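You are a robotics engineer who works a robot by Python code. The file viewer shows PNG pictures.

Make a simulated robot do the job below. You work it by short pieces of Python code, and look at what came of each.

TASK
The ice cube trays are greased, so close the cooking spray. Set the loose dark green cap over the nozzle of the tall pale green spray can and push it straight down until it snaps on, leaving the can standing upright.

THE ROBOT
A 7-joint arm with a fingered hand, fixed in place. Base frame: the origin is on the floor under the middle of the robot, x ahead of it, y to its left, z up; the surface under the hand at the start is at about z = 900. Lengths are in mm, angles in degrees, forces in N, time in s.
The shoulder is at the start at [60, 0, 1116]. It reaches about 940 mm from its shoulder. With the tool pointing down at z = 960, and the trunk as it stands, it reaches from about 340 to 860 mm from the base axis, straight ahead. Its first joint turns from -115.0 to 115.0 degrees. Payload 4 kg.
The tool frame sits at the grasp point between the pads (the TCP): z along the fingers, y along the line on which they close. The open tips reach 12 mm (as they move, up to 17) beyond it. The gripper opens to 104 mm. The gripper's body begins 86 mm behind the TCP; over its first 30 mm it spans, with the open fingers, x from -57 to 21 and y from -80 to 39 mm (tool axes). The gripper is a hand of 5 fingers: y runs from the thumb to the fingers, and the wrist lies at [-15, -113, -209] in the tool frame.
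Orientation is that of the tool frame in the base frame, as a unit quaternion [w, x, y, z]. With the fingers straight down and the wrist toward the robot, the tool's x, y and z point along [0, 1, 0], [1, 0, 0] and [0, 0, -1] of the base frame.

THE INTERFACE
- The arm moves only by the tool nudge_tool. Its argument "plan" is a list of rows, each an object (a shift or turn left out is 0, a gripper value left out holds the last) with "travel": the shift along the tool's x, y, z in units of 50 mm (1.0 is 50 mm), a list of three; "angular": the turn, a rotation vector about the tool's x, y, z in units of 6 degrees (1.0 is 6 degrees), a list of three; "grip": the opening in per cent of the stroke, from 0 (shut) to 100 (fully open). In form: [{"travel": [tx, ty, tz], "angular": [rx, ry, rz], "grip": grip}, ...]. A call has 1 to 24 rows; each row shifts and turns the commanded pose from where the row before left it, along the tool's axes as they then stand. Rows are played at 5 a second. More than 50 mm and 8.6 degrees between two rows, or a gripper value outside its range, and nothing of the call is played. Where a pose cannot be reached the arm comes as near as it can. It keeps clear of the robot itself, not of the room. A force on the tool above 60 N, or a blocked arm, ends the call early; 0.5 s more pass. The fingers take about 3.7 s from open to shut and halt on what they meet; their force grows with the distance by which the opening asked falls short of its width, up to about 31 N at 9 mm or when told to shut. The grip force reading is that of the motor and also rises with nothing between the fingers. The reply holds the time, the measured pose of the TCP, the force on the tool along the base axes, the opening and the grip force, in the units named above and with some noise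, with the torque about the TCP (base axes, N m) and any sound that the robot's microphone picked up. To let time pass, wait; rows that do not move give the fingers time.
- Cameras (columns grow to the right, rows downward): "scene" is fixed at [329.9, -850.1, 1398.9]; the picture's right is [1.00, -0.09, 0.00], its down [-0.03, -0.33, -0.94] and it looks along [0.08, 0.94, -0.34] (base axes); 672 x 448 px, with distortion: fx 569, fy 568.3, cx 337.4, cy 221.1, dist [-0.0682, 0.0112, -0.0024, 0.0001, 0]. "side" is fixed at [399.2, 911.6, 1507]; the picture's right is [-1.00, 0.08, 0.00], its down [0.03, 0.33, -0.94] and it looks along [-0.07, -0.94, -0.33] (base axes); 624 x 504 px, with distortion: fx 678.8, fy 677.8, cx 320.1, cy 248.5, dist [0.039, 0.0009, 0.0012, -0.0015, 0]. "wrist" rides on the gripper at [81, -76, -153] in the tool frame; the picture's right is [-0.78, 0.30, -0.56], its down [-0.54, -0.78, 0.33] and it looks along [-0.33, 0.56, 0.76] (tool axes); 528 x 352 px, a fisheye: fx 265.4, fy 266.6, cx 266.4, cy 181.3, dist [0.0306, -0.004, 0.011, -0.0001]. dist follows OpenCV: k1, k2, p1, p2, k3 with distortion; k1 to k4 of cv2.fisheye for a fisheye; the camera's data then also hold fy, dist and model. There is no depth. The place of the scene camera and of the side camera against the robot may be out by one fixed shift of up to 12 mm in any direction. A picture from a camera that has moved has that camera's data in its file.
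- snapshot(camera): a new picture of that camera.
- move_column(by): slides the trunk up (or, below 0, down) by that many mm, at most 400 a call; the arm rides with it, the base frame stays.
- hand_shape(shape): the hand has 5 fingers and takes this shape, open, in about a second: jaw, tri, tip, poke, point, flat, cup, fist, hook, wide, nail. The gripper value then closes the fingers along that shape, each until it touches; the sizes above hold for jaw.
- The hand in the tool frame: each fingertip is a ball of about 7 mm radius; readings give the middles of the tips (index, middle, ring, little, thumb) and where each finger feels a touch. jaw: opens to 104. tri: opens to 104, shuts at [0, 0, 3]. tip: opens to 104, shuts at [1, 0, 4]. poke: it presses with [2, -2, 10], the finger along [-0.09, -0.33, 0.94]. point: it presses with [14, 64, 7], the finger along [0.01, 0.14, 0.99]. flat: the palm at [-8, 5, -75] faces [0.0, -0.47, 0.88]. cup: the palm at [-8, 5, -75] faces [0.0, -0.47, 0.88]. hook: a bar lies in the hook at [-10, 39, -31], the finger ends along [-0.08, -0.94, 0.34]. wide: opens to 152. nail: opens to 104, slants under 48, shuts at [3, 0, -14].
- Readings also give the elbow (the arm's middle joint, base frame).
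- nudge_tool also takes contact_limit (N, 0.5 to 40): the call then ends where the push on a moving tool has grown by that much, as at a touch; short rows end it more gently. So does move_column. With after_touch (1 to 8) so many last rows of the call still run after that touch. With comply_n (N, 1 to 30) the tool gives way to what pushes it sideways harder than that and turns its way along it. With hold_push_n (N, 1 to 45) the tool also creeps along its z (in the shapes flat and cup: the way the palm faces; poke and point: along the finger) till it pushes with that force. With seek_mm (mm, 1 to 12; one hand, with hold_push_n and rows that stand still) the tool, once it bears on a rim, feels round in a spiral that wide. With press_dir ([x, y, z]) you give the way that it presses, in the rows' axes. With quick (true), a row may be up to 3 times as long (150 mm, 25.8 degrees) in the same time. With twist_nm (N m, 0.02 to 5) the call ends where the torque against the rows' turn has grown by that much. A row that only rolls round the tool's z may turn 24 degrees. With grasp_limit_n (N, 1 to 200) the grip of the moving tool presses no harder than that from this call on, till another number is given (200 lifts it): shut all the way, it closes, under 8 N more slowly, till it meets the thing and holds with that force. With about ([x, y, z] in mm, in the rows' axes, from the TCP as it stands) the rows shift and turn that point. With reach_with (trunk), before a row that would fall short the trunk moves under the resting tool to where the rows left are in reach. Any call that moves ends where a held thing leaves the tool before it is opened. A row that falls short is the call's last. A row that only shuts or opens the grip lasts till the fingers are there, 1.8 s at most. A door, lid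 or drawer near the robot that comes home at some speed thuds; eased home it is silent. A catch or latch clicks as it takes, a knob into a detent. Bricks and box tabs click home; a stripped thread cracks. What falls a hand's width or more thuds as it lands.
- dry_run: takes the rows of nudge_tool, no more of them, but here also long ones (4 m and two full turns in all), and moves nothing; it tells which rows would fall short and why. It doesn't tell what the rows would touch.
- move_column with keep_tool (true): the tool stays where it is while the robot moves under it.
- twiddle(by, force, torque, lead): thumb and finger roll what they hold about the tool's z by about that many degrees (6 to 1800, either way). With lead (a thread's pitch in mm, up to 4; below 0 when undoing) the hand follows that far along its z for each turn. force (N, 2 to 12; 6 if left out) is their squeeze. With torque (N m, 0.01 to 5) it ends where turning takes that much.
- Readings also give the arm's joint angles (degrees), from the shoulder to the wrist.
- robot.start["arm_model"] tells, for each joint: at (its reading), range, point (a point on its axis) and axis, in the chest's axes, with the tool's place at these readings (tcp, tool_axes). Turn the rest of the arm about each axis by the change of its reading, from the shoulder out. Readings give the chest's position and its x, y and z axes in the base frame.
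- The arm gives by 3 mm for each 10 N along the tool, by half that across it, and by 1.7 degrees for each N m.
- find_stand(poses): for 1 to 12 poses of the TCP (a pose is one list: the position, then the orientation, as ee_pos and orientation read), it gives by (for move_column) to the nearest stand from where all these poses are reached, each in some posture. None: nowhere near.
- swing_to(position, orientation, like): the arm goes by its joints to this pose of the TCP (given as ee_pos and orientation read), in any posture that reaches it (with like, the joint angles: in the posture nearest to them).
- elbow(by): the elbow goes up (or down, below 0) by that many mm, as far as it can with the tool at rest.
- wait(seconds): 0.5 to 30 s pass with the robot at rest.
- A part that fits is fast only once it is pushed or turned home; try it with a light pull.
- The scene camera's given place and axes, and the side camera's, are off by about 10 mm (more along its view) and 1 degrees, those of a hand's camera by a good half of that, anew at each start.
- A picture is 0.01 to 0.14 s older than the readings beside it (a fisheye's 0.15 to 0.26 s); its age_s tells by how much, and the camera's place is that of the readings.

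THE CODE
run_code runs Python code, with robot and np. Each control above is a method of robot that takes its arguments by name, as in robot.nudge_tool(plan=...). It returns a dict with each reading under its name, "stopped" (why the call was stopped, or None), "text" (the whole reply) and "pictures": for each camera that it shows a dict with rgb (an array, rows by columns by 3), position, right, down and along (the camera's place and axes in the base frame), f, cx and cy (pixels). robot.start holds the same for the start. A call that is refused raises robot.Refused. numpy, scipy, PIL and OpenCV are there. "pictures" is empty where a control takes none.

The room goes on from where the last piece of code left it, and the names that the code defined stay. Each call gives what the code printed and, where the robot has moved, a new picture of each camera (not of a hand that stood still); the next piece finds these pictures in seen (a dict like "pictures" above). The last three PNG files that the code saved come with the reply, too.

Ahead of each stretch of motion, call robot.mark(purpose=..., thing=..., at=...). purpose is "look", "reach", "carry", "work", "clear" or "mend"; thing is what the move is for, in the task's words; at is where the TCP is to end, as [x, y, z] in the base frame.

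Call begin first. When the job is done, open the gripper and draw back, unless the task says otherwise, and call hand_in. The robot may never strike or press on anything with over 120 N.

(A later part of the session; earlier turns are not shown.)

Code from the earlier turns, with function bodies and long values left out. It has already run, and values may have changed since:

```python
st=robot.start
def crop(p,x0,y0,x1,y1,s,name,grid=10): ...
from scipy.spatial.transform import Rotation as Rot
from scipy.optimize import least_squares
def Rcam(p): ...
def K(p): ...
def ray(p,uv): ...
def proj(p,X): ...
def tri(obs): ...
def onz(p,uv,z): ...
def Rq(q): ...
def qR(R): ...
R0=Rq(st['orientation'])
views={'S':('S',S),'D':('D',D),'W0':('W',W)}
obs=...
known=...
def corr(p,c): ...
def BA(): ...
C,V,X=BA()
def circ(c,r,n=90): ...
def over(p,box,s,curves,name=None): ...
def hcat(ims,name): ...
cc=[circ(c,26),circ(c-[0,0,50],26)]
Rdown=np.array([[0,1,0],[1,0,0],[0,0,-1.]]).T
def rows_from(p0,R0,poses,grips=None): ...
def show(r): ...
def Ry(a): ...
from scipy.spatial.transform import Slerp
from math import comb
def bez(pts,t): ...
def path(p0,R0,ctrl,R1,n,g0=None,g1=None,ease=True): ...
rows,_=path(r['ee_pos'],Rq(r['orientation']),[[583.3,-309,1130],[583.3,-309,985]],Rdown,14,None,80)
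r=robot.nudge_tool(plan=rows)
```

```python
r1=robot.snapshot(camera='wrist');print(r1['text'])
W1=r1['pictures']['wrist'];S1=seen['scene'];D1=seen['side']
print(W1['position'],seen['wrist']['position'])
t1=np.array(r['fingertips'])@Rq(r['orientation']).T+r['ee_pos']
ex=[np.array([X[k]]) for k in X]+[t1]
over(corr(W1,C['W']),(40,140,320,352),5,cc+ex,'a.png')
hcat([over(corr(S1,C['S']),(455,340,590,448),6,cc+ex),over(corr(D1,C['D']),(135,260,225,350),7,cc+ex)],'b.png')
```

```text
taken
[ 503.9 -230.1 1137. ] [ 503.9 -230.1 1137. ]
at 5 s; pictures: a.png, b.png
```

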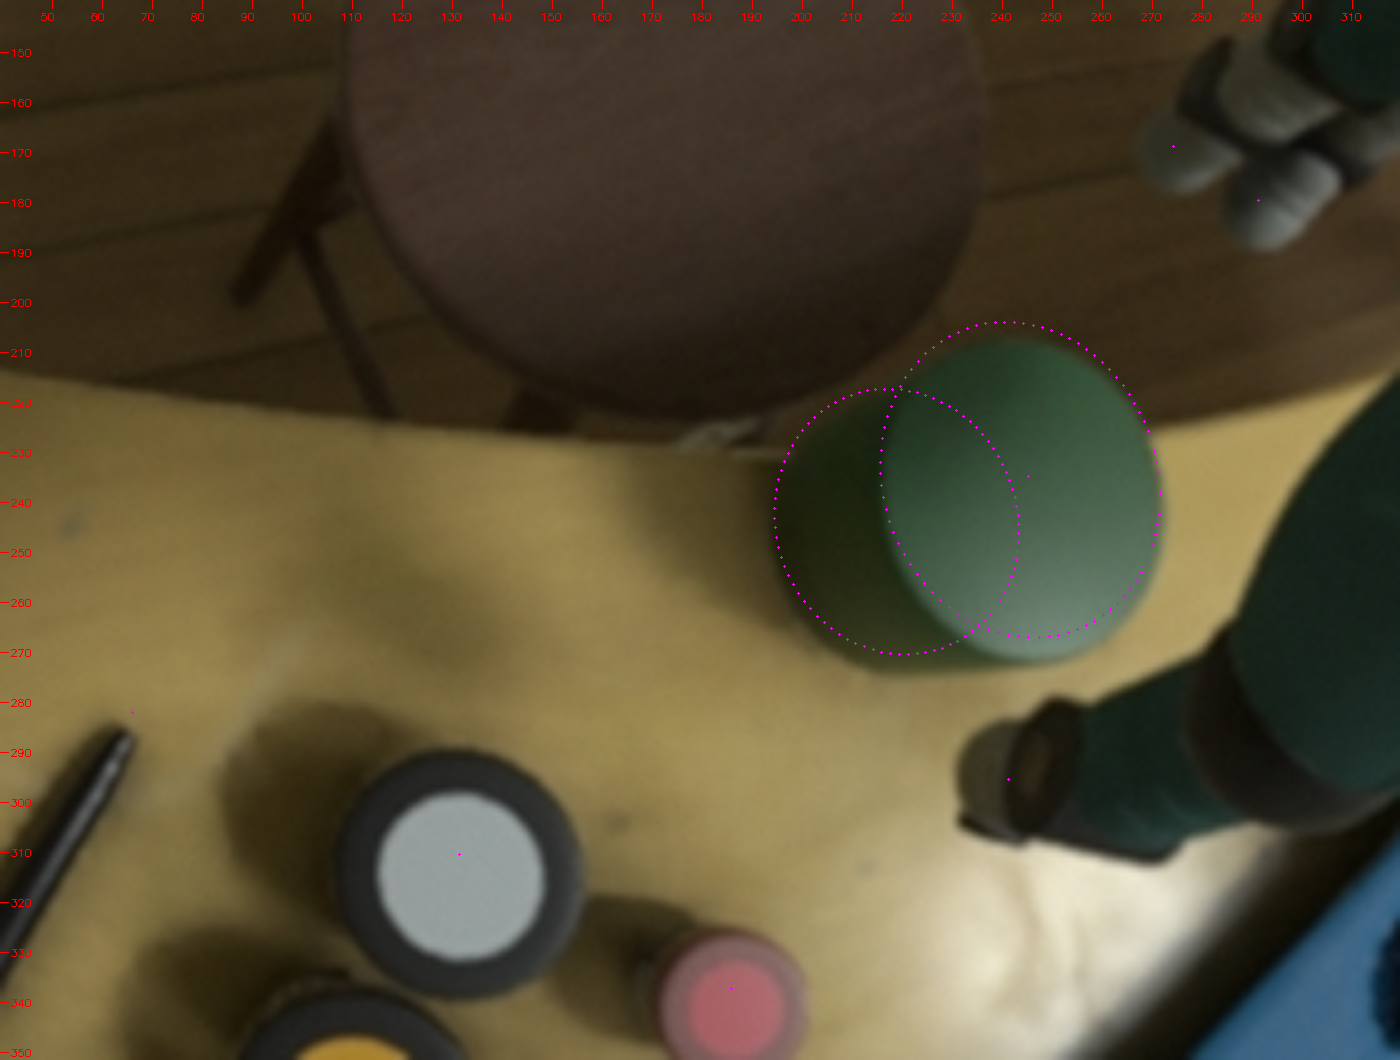

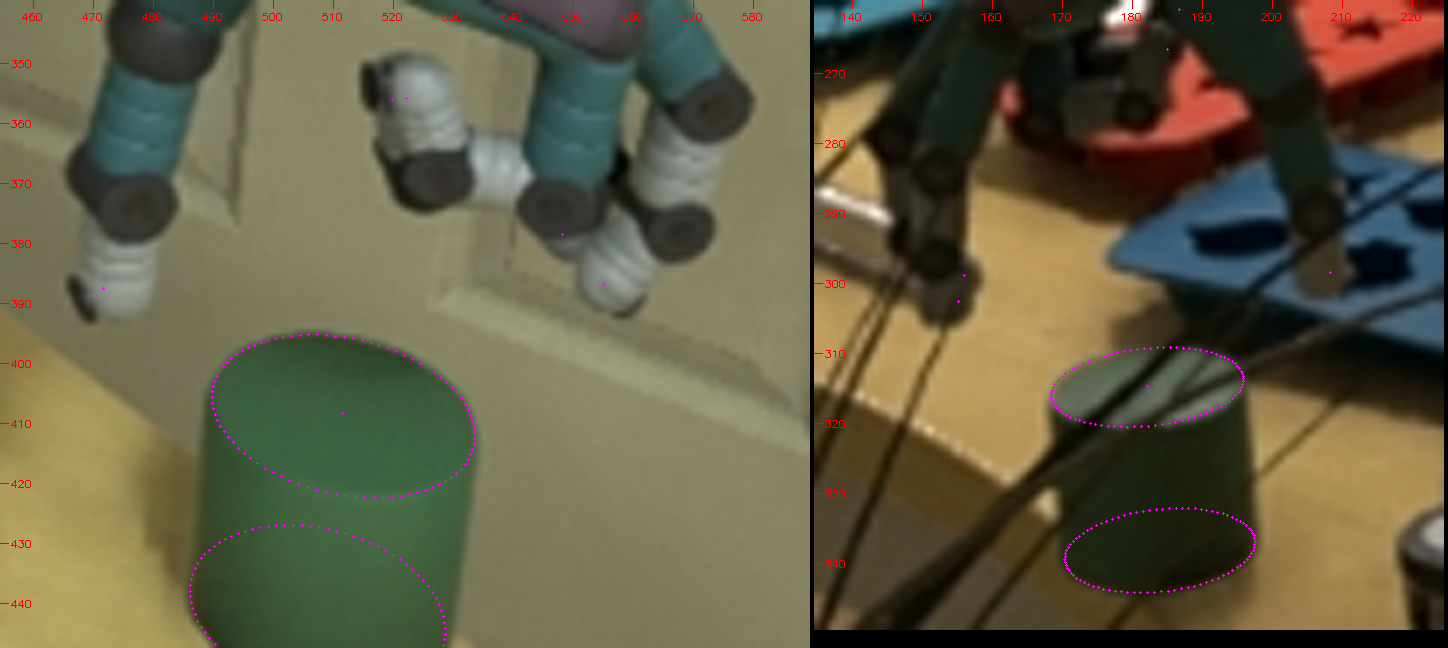

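```python
views['W1']=('W',W1)
obs['cap']['W1']=(245.9,238.9);obs['blue']['W1']=(131.8,314.8);obs['pink']['W1']=(186.7,341.6);obs['btip']['W1']=(65.2,285.2)
known+=[('S',t1[4],(473.8,387.0),1),('S',t1[1],(556.3,386.3),1),('D',t1[4],(207.0,298.4),.8),('D',t1[0],(153.4,302.5),.8),('W1',t1[0],(275.5,170.2),1),('W1',t1[1],(292.2,181.3),1),('W1',t1[4],(242,295.5),1.5)]
C,V,X=BA()
print(tri([(V['S'],(527,368)),(V['D'],(180.8,274.7))]))
```

```text
cost 8.264747980985726 65 {'S': array([-1.13,  4.59, -7.85,  0.01, -0.52,  0.66]), 'D': array([-5.81,  2.68, 10.73,  0.03, -0.29, -0.09]), 'W': array([-0.61, -0.86,  2.07, -0.32,  0.09,  0.18])}
noz [ 357.43  -40.91 1111.38] [0.97 1.2  1.12] {'S': [-0.2, 0.1], 'D': [-0.1, -0.1], 'W0': [0.0, -0.1]}
cap [ 580.7  -312.35  950.22] [0.54 0.59 0.77] {'S': [-0.0, 0.0], 'D': [-0.1, -0.1], 'W0': [0.1, 0.1], 'W1': [-0.1, -0.0]}
blue [ 491.29 -259.33  928.94] [0.61 0.79 0.88] {'S': [-0.1, 0.1], 'D': [-0.0, -0.1], 'W0': [-0.0, -0.0], 'W1': [-0.0, -0.0]}
yel [ 451.88 -259.4   929.  ] [0.68 1.04 0.91] {'S': [-0.1, -0.0], 'D': [-0.2, 0.0], 'W0': [-0.0, 0.1]}
grey [ 416.69 -250.79  922.17] [0.71 1.14 0.95] {'S': [0.1, -0.0], 'D': [0.0, -0.0], 'W0': [-0.1, 0.1]}
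brown [ 426.49 -307.42  929.76] [0.65 1.09 0.91] {'S': [0.1, -0.1], 'D': [0.1, 0.1], 'W0': [0.0, 0.1]}
pink [ 488.37 -307.87  923.09] [0.58 0.81 0.83] {'S': [-0.2, 0.1], 'D': [-0.0, -0.2], 'W0': [0.2, 0.0], 'W1': [-0.1, -0.2]}
btip [ 485.18 -205.55  905.03] [0.74 0.92 1.05] {'S': [-0.1, -0.2], 'D': [-0.1, 0.2], 'W0': [-0.1, -0.3], 'W1': [0.1, 0.1]}
bfer [ 387.42 -196.72  907.54] [0.84 1.27 1.1 ] {'S': [0.2, 0.0], 'D': [0.2, -0.1], 'W0': [-0.1, 0.1]}
[('S', [0.2, 0.4]), ('S', [0.5, -0.8]), ('S', [0.0, -0.7]), ('D', [-0.1, 0.3]), ('D', [0.1, 0.1]), ('W0', [0.5, -0.3]), ('W0', [0.4, 0.1]), ('W0', [0.0, 0.9]), ('S', [-0.5, 0.3]), ('S', [0.5, -0.1]), ('D', [0.2, 0.4]), ('D', [0.3, 0.2]), ('W1', [-0.4, -0.4]), ('W1', [-0.2, -0.8]), ('W1', [-0.2, 1.3])]
(array([ 581.72, -335.89, 1024.08]), [array([-0.4,  0.2]), array([-0.2, -0.1])])
at 5 s; pictures: none, as the robot has not moved
```

```python
robot.mark(purpose='reach',thing='dark green cap',at=[580.6,-312.3,936])
rows,_=path(r['ee_pos'],Rq(r['orientation']),[[580.6,-312.3,965],[580.6,-312.3,936]],Rdown,6,80,64)
rows+=[{'grip':0}]
r=robot.nudge_tool(plan=rows,grasp_limit_n=28);show(r)
```

```text
clock: 8.6
ee_pos: [579.7, -313.1, 936.7]
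orientation: [0.0, 0.708, 0.707, 0.0]
wrist_force: [-0.6, 0.2, -0.1]
ft_torque: [0.0, -0.03, -0.01]
grip_width: 39.4
finger_force: 25.6
shape: tri
fingertips: [[9.7, 26.5, 4.1], [-9.2, 28.1, 4.2], [-25.3, -7.3, -59.8], [-35.8, -7.0, -67.6], [1.4, -35.9, 2.9]]
touch: [[7.5, 22.3, 3.7], [-9.0, 22.4, 4.2], -, -, [-0.5, -30.9, 3.1]]
joint angles: [41.7, 44.9, 4.3, 83.5, 43.6, 28.9, -74.1]
elbow: [240.6, -163.4, 1363.9]
joints allow a turn about the tool's z of: [170.0, -100.0]
trunk travel left (down, up): [-696.0, 294.0]
chest position: [1.8, 0.3, 1115.6]
chest axes: [[1.0, 0.0, -0.0015], [0.0, 1.0, 0.0006], [0.0015, -0.0006, 1.0]]
at 9 s; pictures: scene, wrist, side
```

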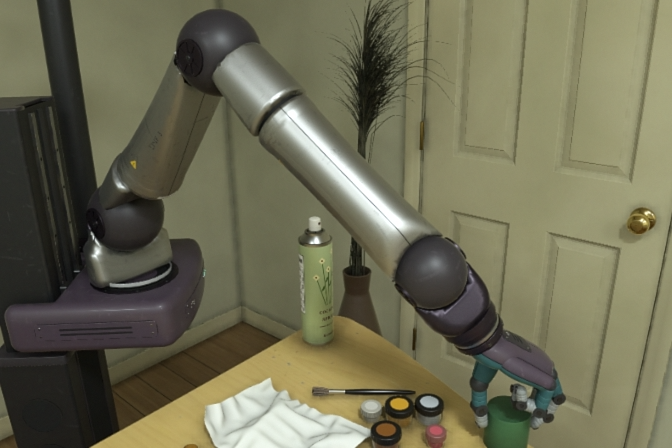

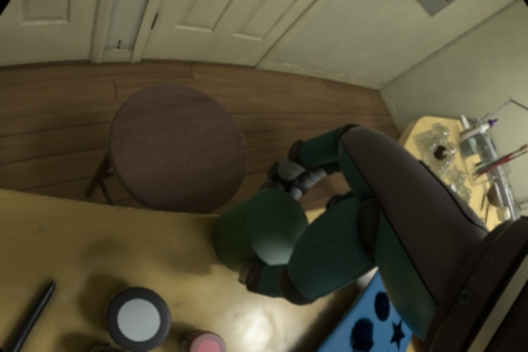

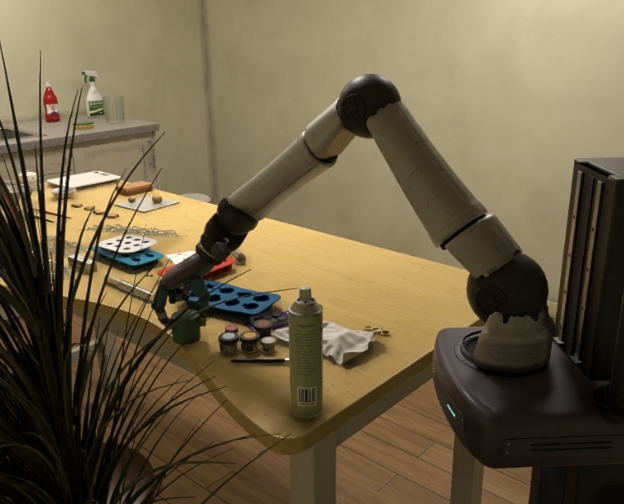

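```python
def circT(r,c,rad,tilt=(0,0),dz=0,n=90):
    t=np.linspace(0,2*np.pi,n);Rt=Rot.from_rotvec(np.radians([tilt[0],tilt[1],0])).as_matrix()
    Q=np.c_[rad*np.cos(t),rad*np.sin(t),np.full(n,dz)]@Rt.T+c
    return Q@Rq(r['orientation']).T+r['ee_pos']
r2=r;W2=robot.snapshot(camera='wrist')['pictures']['wrist'];S2=seen['scene'];D2=seen['side']
cc=[circT(r,[0,-5,-13.5],26.5),circT(r,[0,-5,-13.5],26.5,dz=49)]
ex=[np.array([X[k]]) for k in X]
over(corr(W2,C['W']),(100,140,330,352),5,cc+ex,'a.png')
hcat([over(corr(S2,C['S']),(455,360,570,448),7,cc),over(corr(D2,C['D']),(145,280,225,360),7,cc)],'b.png')
```

```text
at 9 s; pictures: a.png, b.png
```

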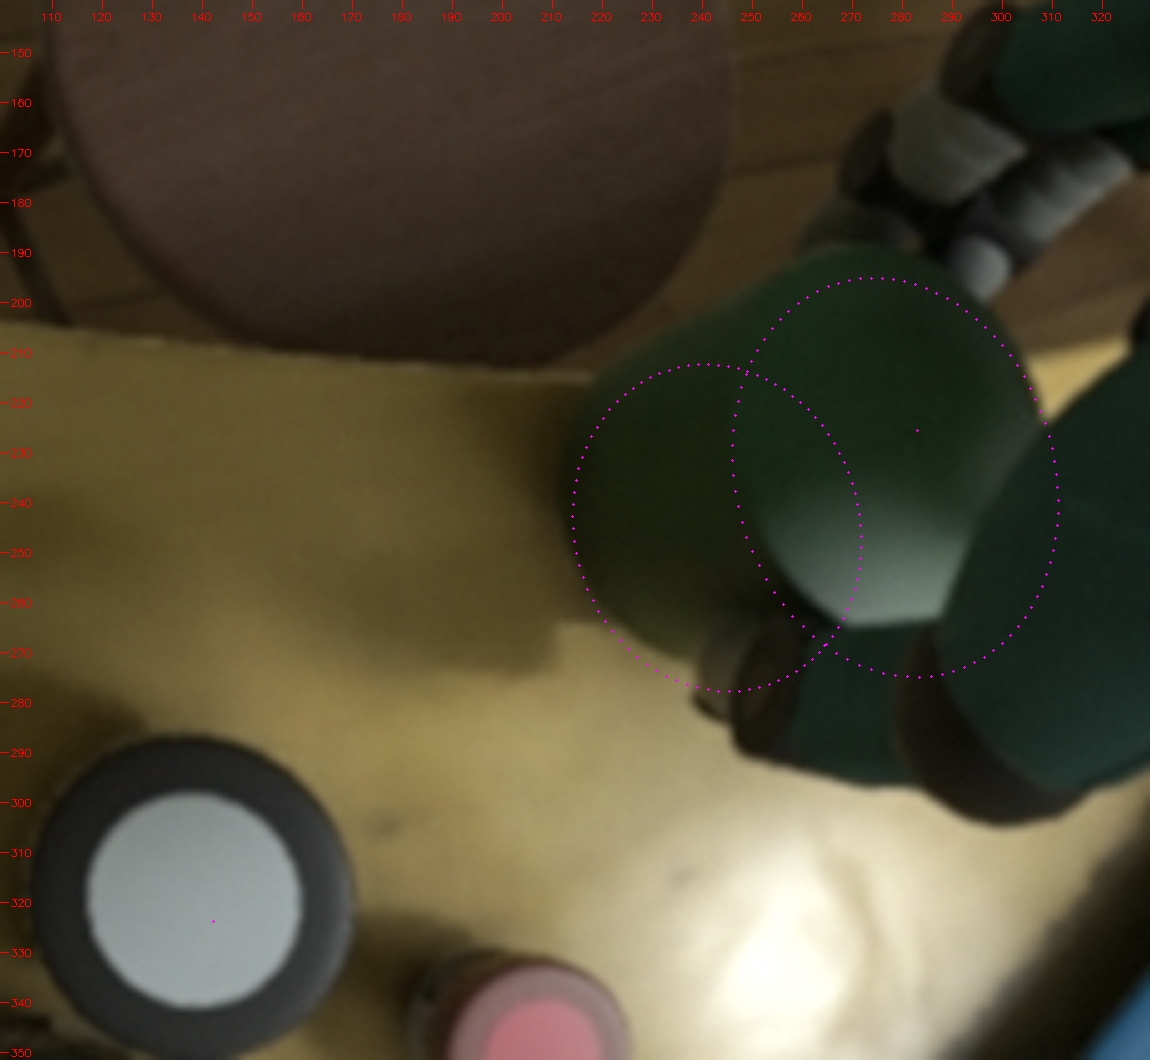

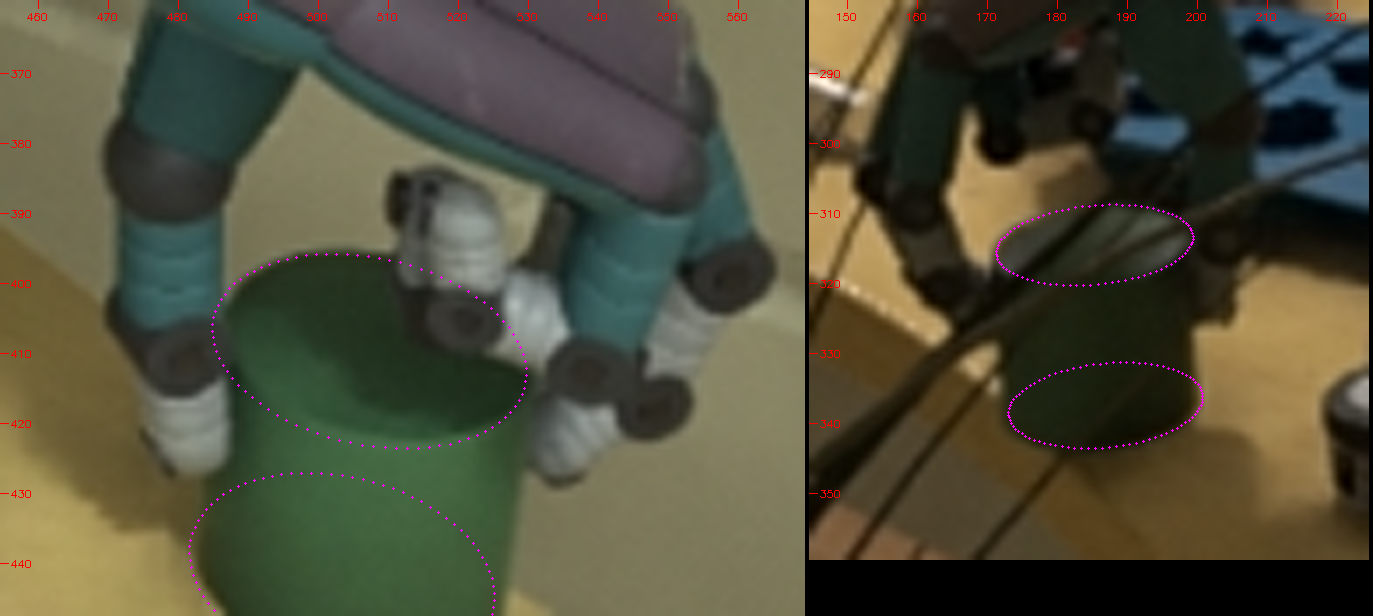

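```python
YAW=52;Rc=Ry(YAW)
tgt=np.array([357.4,-40.9,1160])-Rc@np.array([0.5,-4,0])
p0=np.array(r['ee_pos'])
rows,poses=path(p0,Rq(r['orientation']),[p0+[0,0,170],[520,-240,1220],tgt+[0,0,55],tgt],Rc,20)
print(np.array([np.r_[q,np.hypot(q[0]-357.4,q[1]+40.9)] for q,_ in poses]))
d=robot.dry_run(plan=rows)['text'];print(d)
if d.startswith('every'):
    robot.mark(purpose='carry',thing='dark green cap',at=tgt.tolist())
    r=robot.nudge_tool(plan=rows+[{},{}]);show(r)
```

```text
[[ 579.69 -313.09  939.87  351.43]
 [ 579.57 -312.95  949.3   351.24]
 [ 579.05 -312.3   964.75  350.41]
 [ 577.62 -310.55  985.74  348.15]
 [ 574.55 -306.76 1011.52  343.27]
 [ 568.92 -299.79 1040.89  334.31]
 [ 559.77 -288.44 1072.07  319.73]
 [ 546.46 -271.89 1102.72  298.5 ]
 [ 529.07 -250.2  1130.42  270.7 ]
 [ 508.43 -224.4  1153.39  237.66]
 [ 485.81 -196.07 1170.88  201.41]
 [ 462.52 -166.84 1182.94  164.05]
 [ 439.7  -138.18 1190.05  127.42]
 [ 418.34 -111.3  1192.8    93.12]
 [ 399.26  -87.26 1191.78   62.46]
 [ 383.18  -66.99 1187.53   36.68]
 [ 370.84  -51.42 1180.49   17.07]
 [ 363.13  -41.69 1171.43    5.79]
 [ 360.46  -38.31 1163.15    4.01]
 [ 360.26  -38.06 1160.      4.03]]
every row is in reach
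fingertips at the last pose, as now bent (base frame): [[369.0, -11.0, 1155.0], [385.0, -21.0, 1155.0], [376.0, -59.0, 1219.0], [385.0, -66.0, 1226.0], [338.0, -65.0, 1156.0]]
clock: 13.9
ee_pos: [361.4, -39.5, 1160.0]
orientation: [0.001, 0.324, 0.946, -0.001]
wrist_force: [-0.2, 0.0, 0.3]
mean force: [-0.2, 0.09, -0.06]
ft_torque: [-0.02, 0.01, -0.02]
grip_width: 39.9
finger_force: 27.7
shape: tri
fingertips: [[9.0, 26.5, 3.4], [-8.9, 26.2, 4.3], [-24.8, -4.5, -65.2], [-37.8, -6.1, -69.2], [0.0, -34.8, 2.6]]
touch: [[6.5, 23.4, 3.9], [-9.0, 23.0, 3.6], -, -, [-0.1, -31.7, 3.2]]
joint angles: [39.1, -9.8, 8.3, 115.0, 39.9, 73.9, -94.4]
elbow: [16.1, 40.8, 1461.7]
joints allow a turn about the tool's z of: [20.0, -120.0]
trunk travel left (down, up): [-696.0, 294.0]
chest position: [0.3, -0.4, 1116.1]
chest axes: [[1.0, 0.0, -0.0005], [0.0, 1.0, -0.0005], [0.0005, 0.0005, 1.0]]
at 14 s; pictures: scene, wrist, side
```

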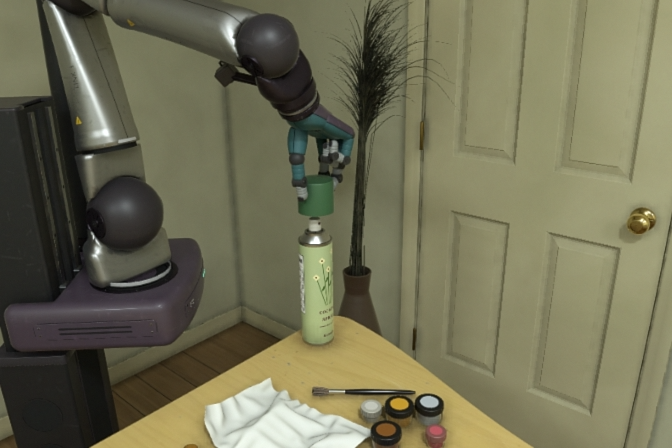

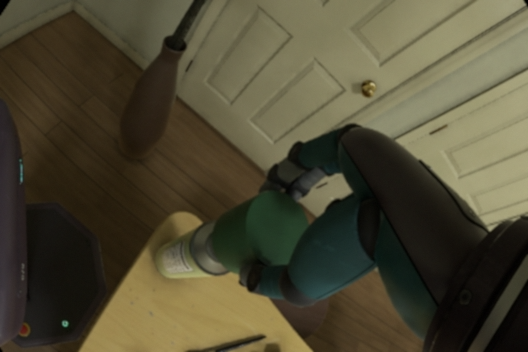

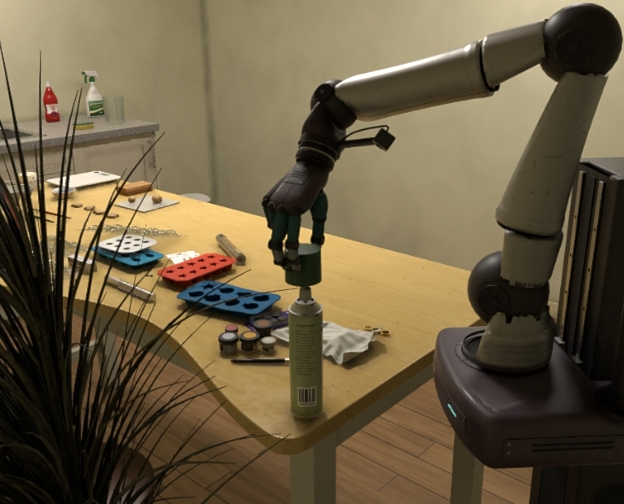

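```python
def avg(cam,n=4):
    ps=[robot.snapshot(camera=cam)['pictures'][cam] for _ in range(n)]
    p=dict(ps[-1]);p['rgbf']=np.mean([q['rgb'].astype(float) for q in ps],0);p['rgb']=np.clip(255*(p['rgbf']/255)**0.7,0,255).astype(np.uint8);return p
r3=r;S3=corr(avg('scene'),C['S']);D3=corr(avg('side'),C['D']);W3=corr(avg('wrist'),C['W'])
n=X['noz'];nc=[circ(n-[0,0,34],26),circ([n[0],n[1],901],26)]
cc=[circT(r,[0,-4,-13.5],26.7),circT(r,[0,-4,-13.5],26.7,dz=49)]
hcat([over(S3,(285,160,345,260),10,cc+nc),over(D3,(270,230,335,330),10,cc+nc)],'a.png')
over(W3,(140,170,330,305),7,cc+nc,'b.png')
crop(W3,140,170,330,305,7,'c.png');
```

```text
at 14 s; pictures: a.png, b.png, c.png
```

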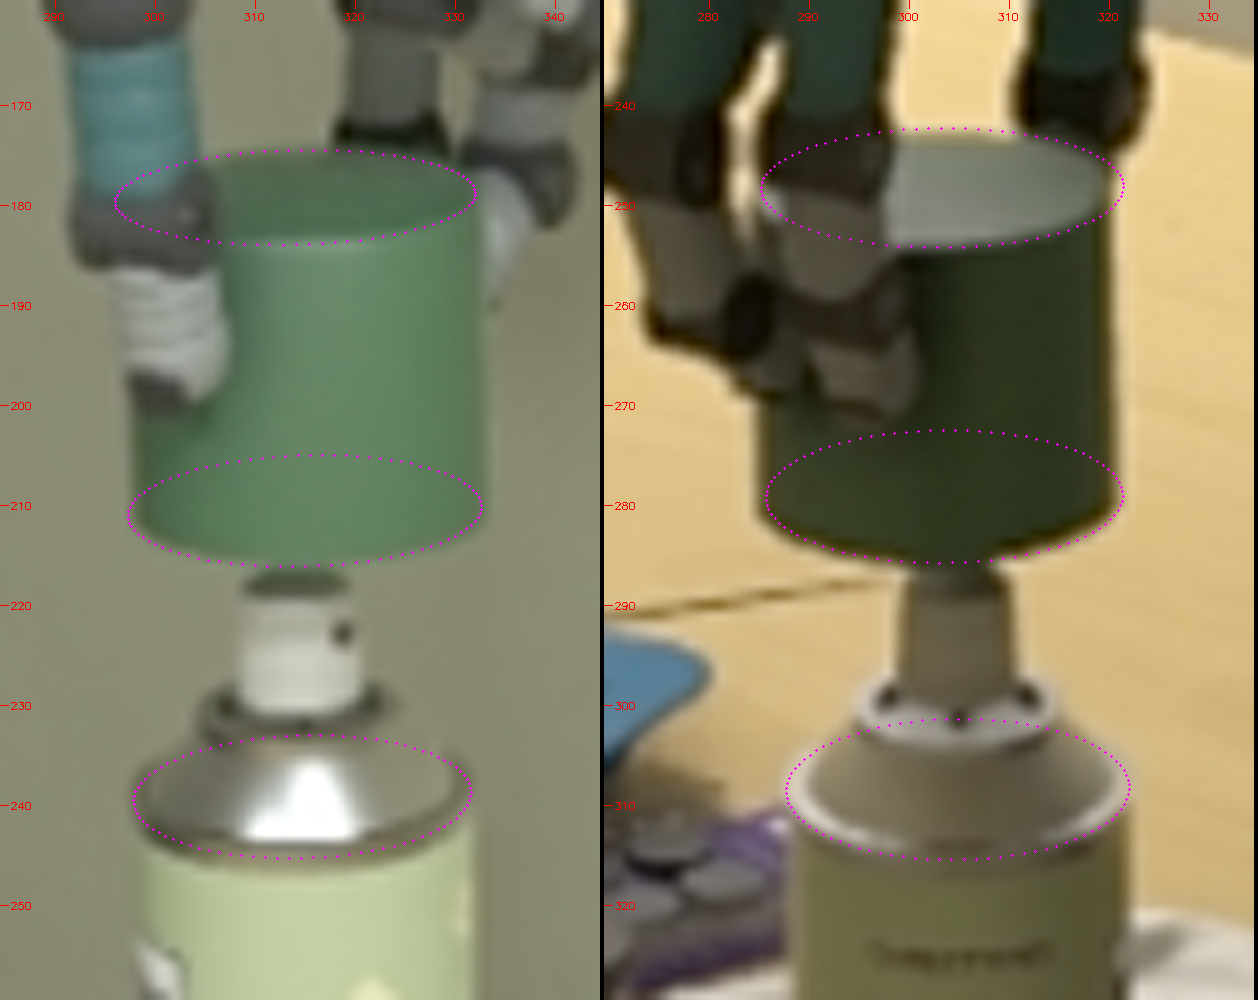

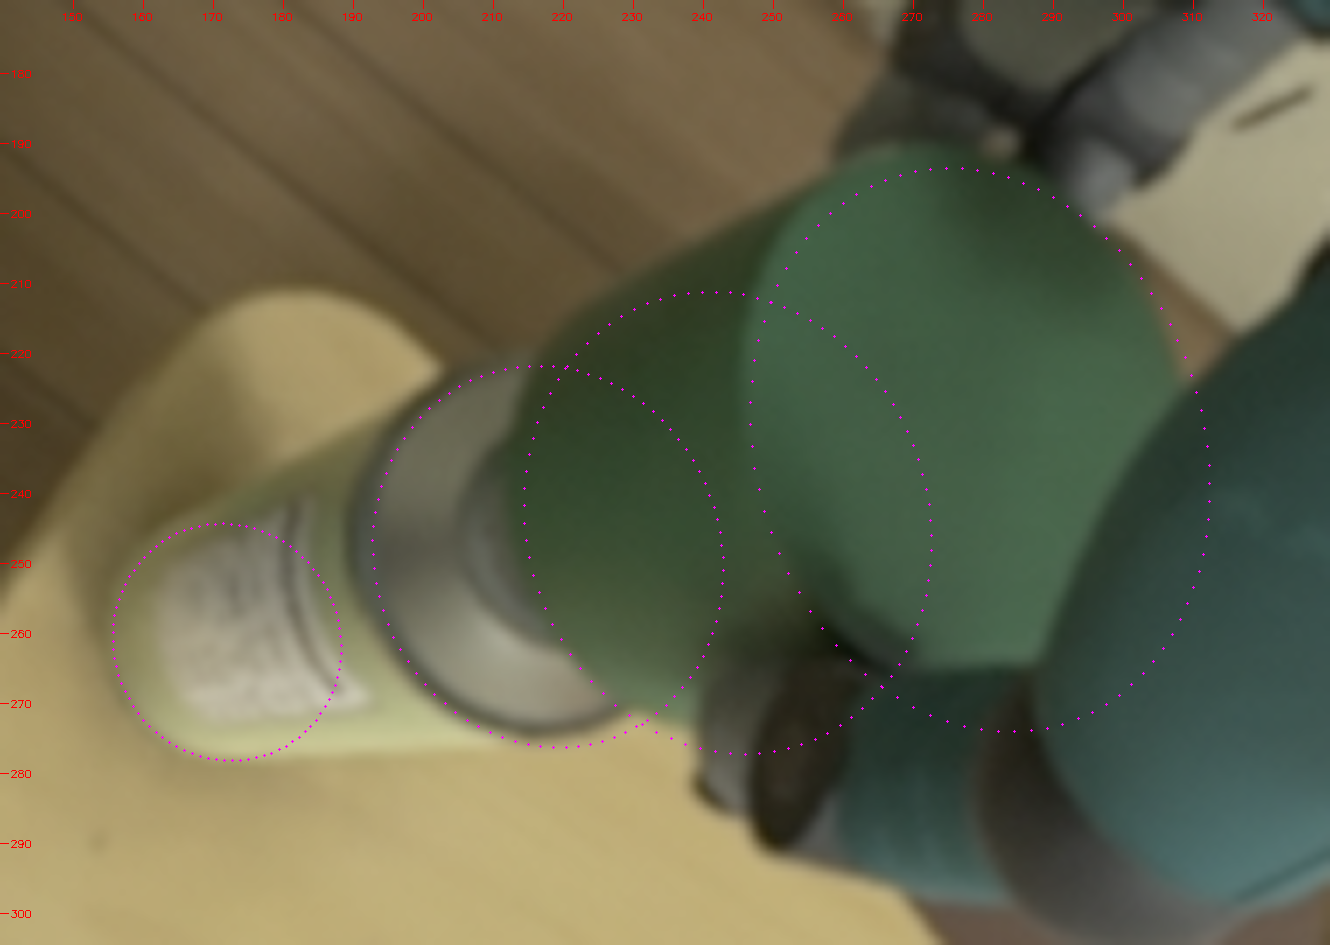

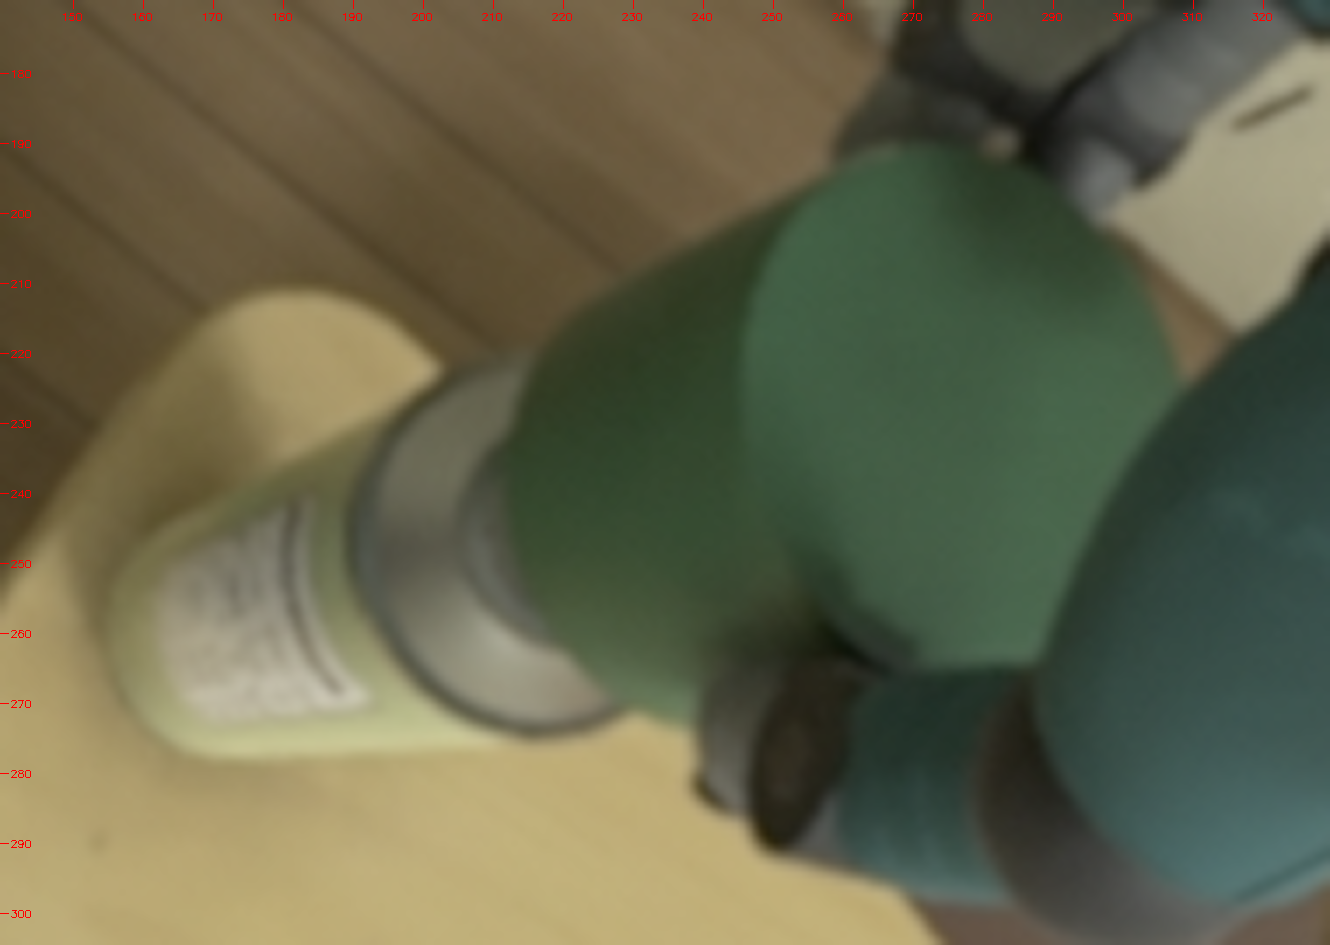

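```python
from scipy.ndimage import map_coordinates, gaussian_filter1d
from scipy.spatial import ConvexHull
def refine(p,poly,step=2.0,w=2.0):
    poly=np.array(poly,float);out=[];im=p['rgbf']
    for a,b in zip(poly[:-1],poly[1:]):
        L=np.linalg.norm(b-a);t=(b-a)/L;nn=np.array([-t[1],t[0]])
        for s in np.arange(step/2,L,step):
            q=a+t*s;k=np.arange(-w-1,w+1.01,.1);pr=0
            for o in(-.7,0,.7):
                pts=q+o*t+k[:,None]*nn
                pr=pr+np.stack([map_coordinates(im[...,c],[pts[:,1],pts[:,0]],order=1) for c in range(3)],1)
            g=np.linalg.norm(gaussian_filter1d(pr,6,axis=0,order=1),axis=1);g[:10]=0;g[-10:]=0
            i=g.argmax()
            if 10<i<len(k)-11: out.append(q+k[i]*nn)
    return np.array(out)
def sdist(Q,pts):
    h=ConvexHull(Q);return (pts@h.equations[:,:2].T+h.equations[:,2]).max(1)
def capc(c,tilt,R,H):
    t=np.linspace(0,2*np.pi,180,endpoint=False);Rt=Rot.from_rotvec(np.radians([tilt[0],tilt[1],0])).as_matrix()
    return [np.c_[R*np.cos(t),R*np.sin(t),np.full(180,h)]@Rt.T+c for h in(0,H)]
E={('S','cap'):np.vstack([refine(S3,[(297.6,201),(297.9,211),(300,213.7),(306,215.7),(315,216.3),(324,215.3),(331,213),(333.5,210),(333,193)]),refine(S3,[(307,175),(316,174.4)])]),
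('D','cap'):np.vstack([refine(D3,[(284.8,270),(285,280),(288,283),(295,285.2),(299,285.6)]),refine(D3,[(310,285),(316,283.2),(320.7,280),(320,251)])]),
('D','top'):np.vstack([refine(D3,[(299,254.4),(306,254.5),(313,253.2),(318,251)]),refine(D3,[(299.5,243),(309,243.2)])]),
('S','can'):np.vstack([refine(S3,[(298.1,243),(298.4,252)]),refine(S3,[(331.8,243),(332.6,312)]),refine(S3,[(300.6,314),(301,324)])]),
('D','can'):np.vstack([refine(D3,[(288.3,315),(288.8,340)]),refine(D3,[(289.2,366),(290,405)]),refine(D3,[(322,313),(322.3,400)])]),
('W','cap'):np.vstack([refine(W3,[(256,195),(240,203.5),(224,212.3),(218,218),(213.5,227),(211.6,237),(212.3,247),(215.5,256),(221,263.5),(228,269.5),(237,272.8)])]),
('W','top'):np.vstack([refine(W3,[(245.7,230),(245.7,219),(247.5,209),(251,201.5),(256,195.8),(262,191.8),(270,189.8),(277,190)]),refine(W3,[(297,203),(303,211),(307.5,222)]),refine(W3,[(254,252),(259,259),(265,263.5)])]),
('W','can'):np.vstack([refine(W3,[(197,227.3),(180,236),(165,244)]),refine(W3,[(172,278),(190,277.3),(207,276.3)])]),
('W','rim'):refine(W3,[(209,220.5),(203,222.7),(196,228.5),(191,237),(189.3,246),(190.3,255),(194,263),(200,270),(208,274.3),(217,275.3),(226,272.7)]),
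('S','rim'):refine(S3,[(299,242.5),(304,245.2),(314,246.7),(324,245),(330.5,242)]),
('D','rim'):refine(D3,[(289,312.5),(294,315.3),(305,317),(315,315.3),(321,312.5)]),
}
def fit(E,cams,x0):
    def model(x):
        cp=capc(x[:3],x[3:5],x[5],x[6]);cn=[circ([x[7],x[8],z],x[9],180) for z in(901,1076)];rim=circ([x[7],x[8],x[10]],x[11],180)
        return {'cap':np.vstack(cp),'top':cp[1],'can':np.vstack(cn),'rim':rim},{'S':cams['S'],'D':cams['D'],'W':corr(cams['W'],x[12:18])}
    def f(x,det=False):
        M,cm=model(x);R={k:sdist(proj(cm[k[0]],M[k[1]]),e) for k,e in E.items()}
        if det: return R
        return np.r_[np.concatenate(list(R.values()))/.4,x[12:18]/[2,2,2,.4,.4,.4],(x[7]-357.4)/1,(x[8]+40.9)/1,(x[6]-49)/1]
    s=least_squares(f,x0,loss='soft_l1');x=s.x;sd=np.sqrt(np.diag(np.linalg.pinv(s.jac.T@s.jac)))
    print('cap bottom',x[:3],'tilt',x[3:5],'R,H',x[5:7],'can',x[7:12],'cam',x[12:]);print(sd)
    print({k:(round(v.mean(),2),round(v.std(),2),len(v)) for k,v in f(x,True).items()})
    print('offset cap-can',x[:2]-x[7:9])
    return x,model(x)
x,(M,cm)=fit(E,{'S':S3,'D':D3,'W':W3},np.r_[359.5,-41,1124.5,0,0,26.7,49,357.4,-40.9,26,1075,26.3,np.zeros(6)])
cs=[M['cap'][::2],M['rim'][::2],M['can'][:180:2]]
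hcat([over(S3,(285,160,345,260),10,cs),over(D3,(270,230,335,330),10,cs)],'a.png')
over(cm['W'],(140,170,330,305),7,cs,'b.png');
```

```text
cap bottom [ 359.61  -43.11 1124.19] tilt [-0.1   1.44] R,H [26.78 49.23] can [ 357.13  -42.35   25.8  1076.17   25.83] cam [1.95 3.58 0.44 0.22 0.29 0.16]
[0.12 0.3  0.15 0.17 0.22 0.1  0.22 0.08 0.32 0.07 0.24 0.15 0.69 0.92
 0.68 0.27 0.23 0.35]
{('S', 'cap'): (np.float64(-0.11), np.float64(0.28), 40), ('D', 'cap'): (np.float64(0.11), np.float64(0.18), 34), ('D', 'top'): (np.float64(-0.14), np.float64(0.23), 16), ('S', 'can'): (np.float64(-0.18), np.float64(0.68), 43), ('D', 'can'): (np.float64(-0.09), np.float64(0.44), 76), ('W', 'cap'): (np.float64(0.12), np.float64(0.51), 56), ('W', 'top'): (np.float64(0.05), np.float64(0.56), 42), ('W', 'can'): (np.float64(-0.02), np.float64(0.4), 35), ('W', 'rim'): (np.float64(-0.06), np.float64(0.51), 44), ('S', 'rim'): (np.float64(0.41), np.float64(0.17), 13), ('D', 'rim'): (np.float64(-0.08), np.float64(0.79), 17)}
offset cap-can [ 2.47 -0.76]
at 14 s; pictures: a.png, b.png
```

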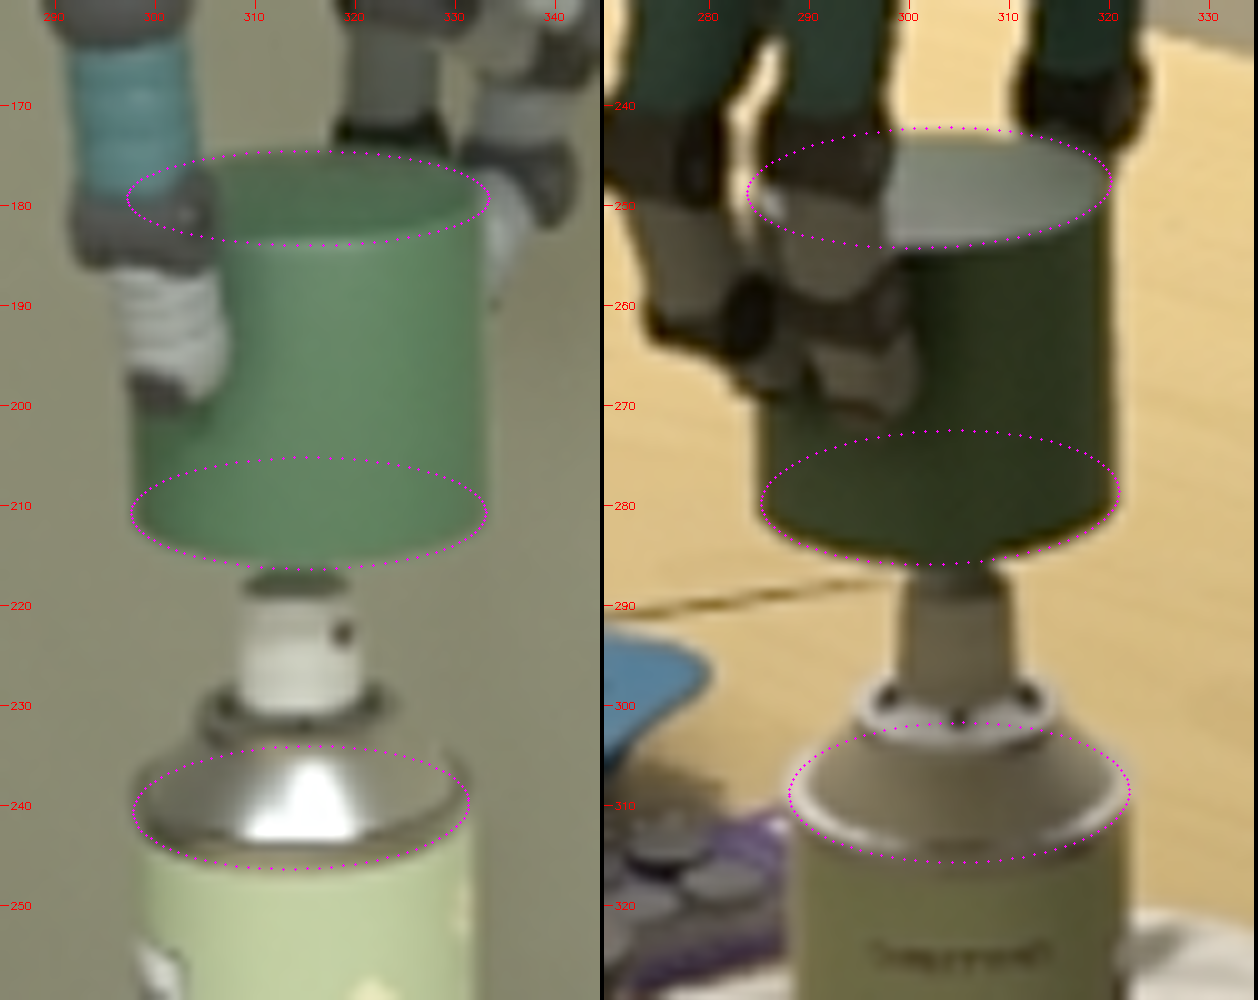

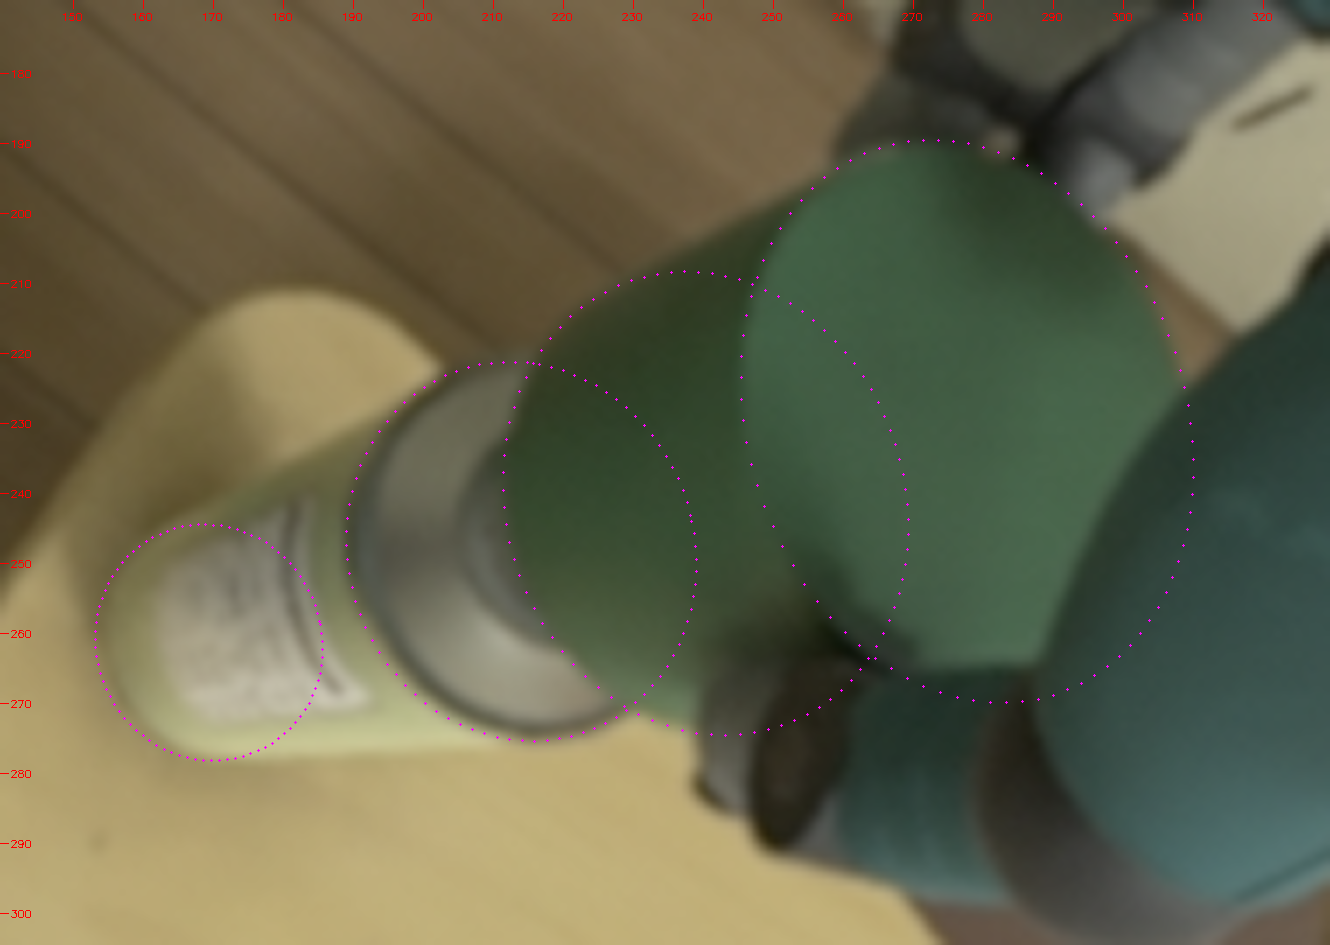

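```python
p0=np.array(r['ee_pos']);Rn=Rq(r['orientation'])
dR=Rot.from_rotvec(np.radians([0,-1.1,0])).as_matrix()
off=p0-x[:3]
tgt=np.array([x[7],x[8],1085])+dR@off
print(tgt)
rows,_=path(p0,Rn,[tgt+[0,0,25],tgt],dR@Rn,7)
robot.mark(purpose='carry',thing='dark green cap',at=tgt.tolist())
r=robot.nudge_tool(plan=rows,contact_limit=4);show(r)
r4=r;S4=corr(avg('scene'),C['S']);D4=corr(avg('side'),C['D']);W4=corr(corr(avg('wrist'),C['W']),x[12:18])
cs=[np.vstack(capc([x[7],x[8],1085],[0,0],x[5],x[6]))[::2],M['rim'][::2],M['can'][:180:2]]
hcat([over(S4,(285,180,345,270),10,cs),over(D4,(270,250,335,340),10,cs)],'a.png')
over(W4,(140,170,330,305),7,cs,'b.png');
```

```text
[ 358.24  -38.74 1120.84]
clock: 16.1
ee_pos: [358.1, -37.7, 1119.8]
orientation: [0.009, 0.323, 0.946, 0.001]
wrist_force: [0.6, -0.6, -0.7]
ft_torque: [0.03, 0.04, 0.03]
grip_width: 39.9
finger_force: 28.5
shape: tri
fingertips: [[9.0, 26.5, 3.4], [-8.9, 26.2, 4.3], [-24.8, -4.5, -65.2], [-37.8, -6.1, -69.2], [0.0, -34.8, 2.6]]
touch: [[6.8, 22.8, 3.8], [-9.5, 22.9, 3.8], -, -, [0.4, -30.8, 3.0]]
joint angles: [38.5, -8.5, 7.7, 120.7, 41.7, 68.0, -99.7]
elbow: [17.7, 32.3, 1465.4]
joints allow a turn about the tool's z of: [20.0, -120.0]
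trunk travel left (down, up): [-696.0, 294.0]
chest position: [0.3, -0.4, 1116.1]
chest axes: [[1.0, 0.0, -0.0005], [0.0, 1.0, -0.0005], [0.0005, 0.0005, 1.0]]
at 16 s; pictures: scene, wrist, side, a.png, b.png
```

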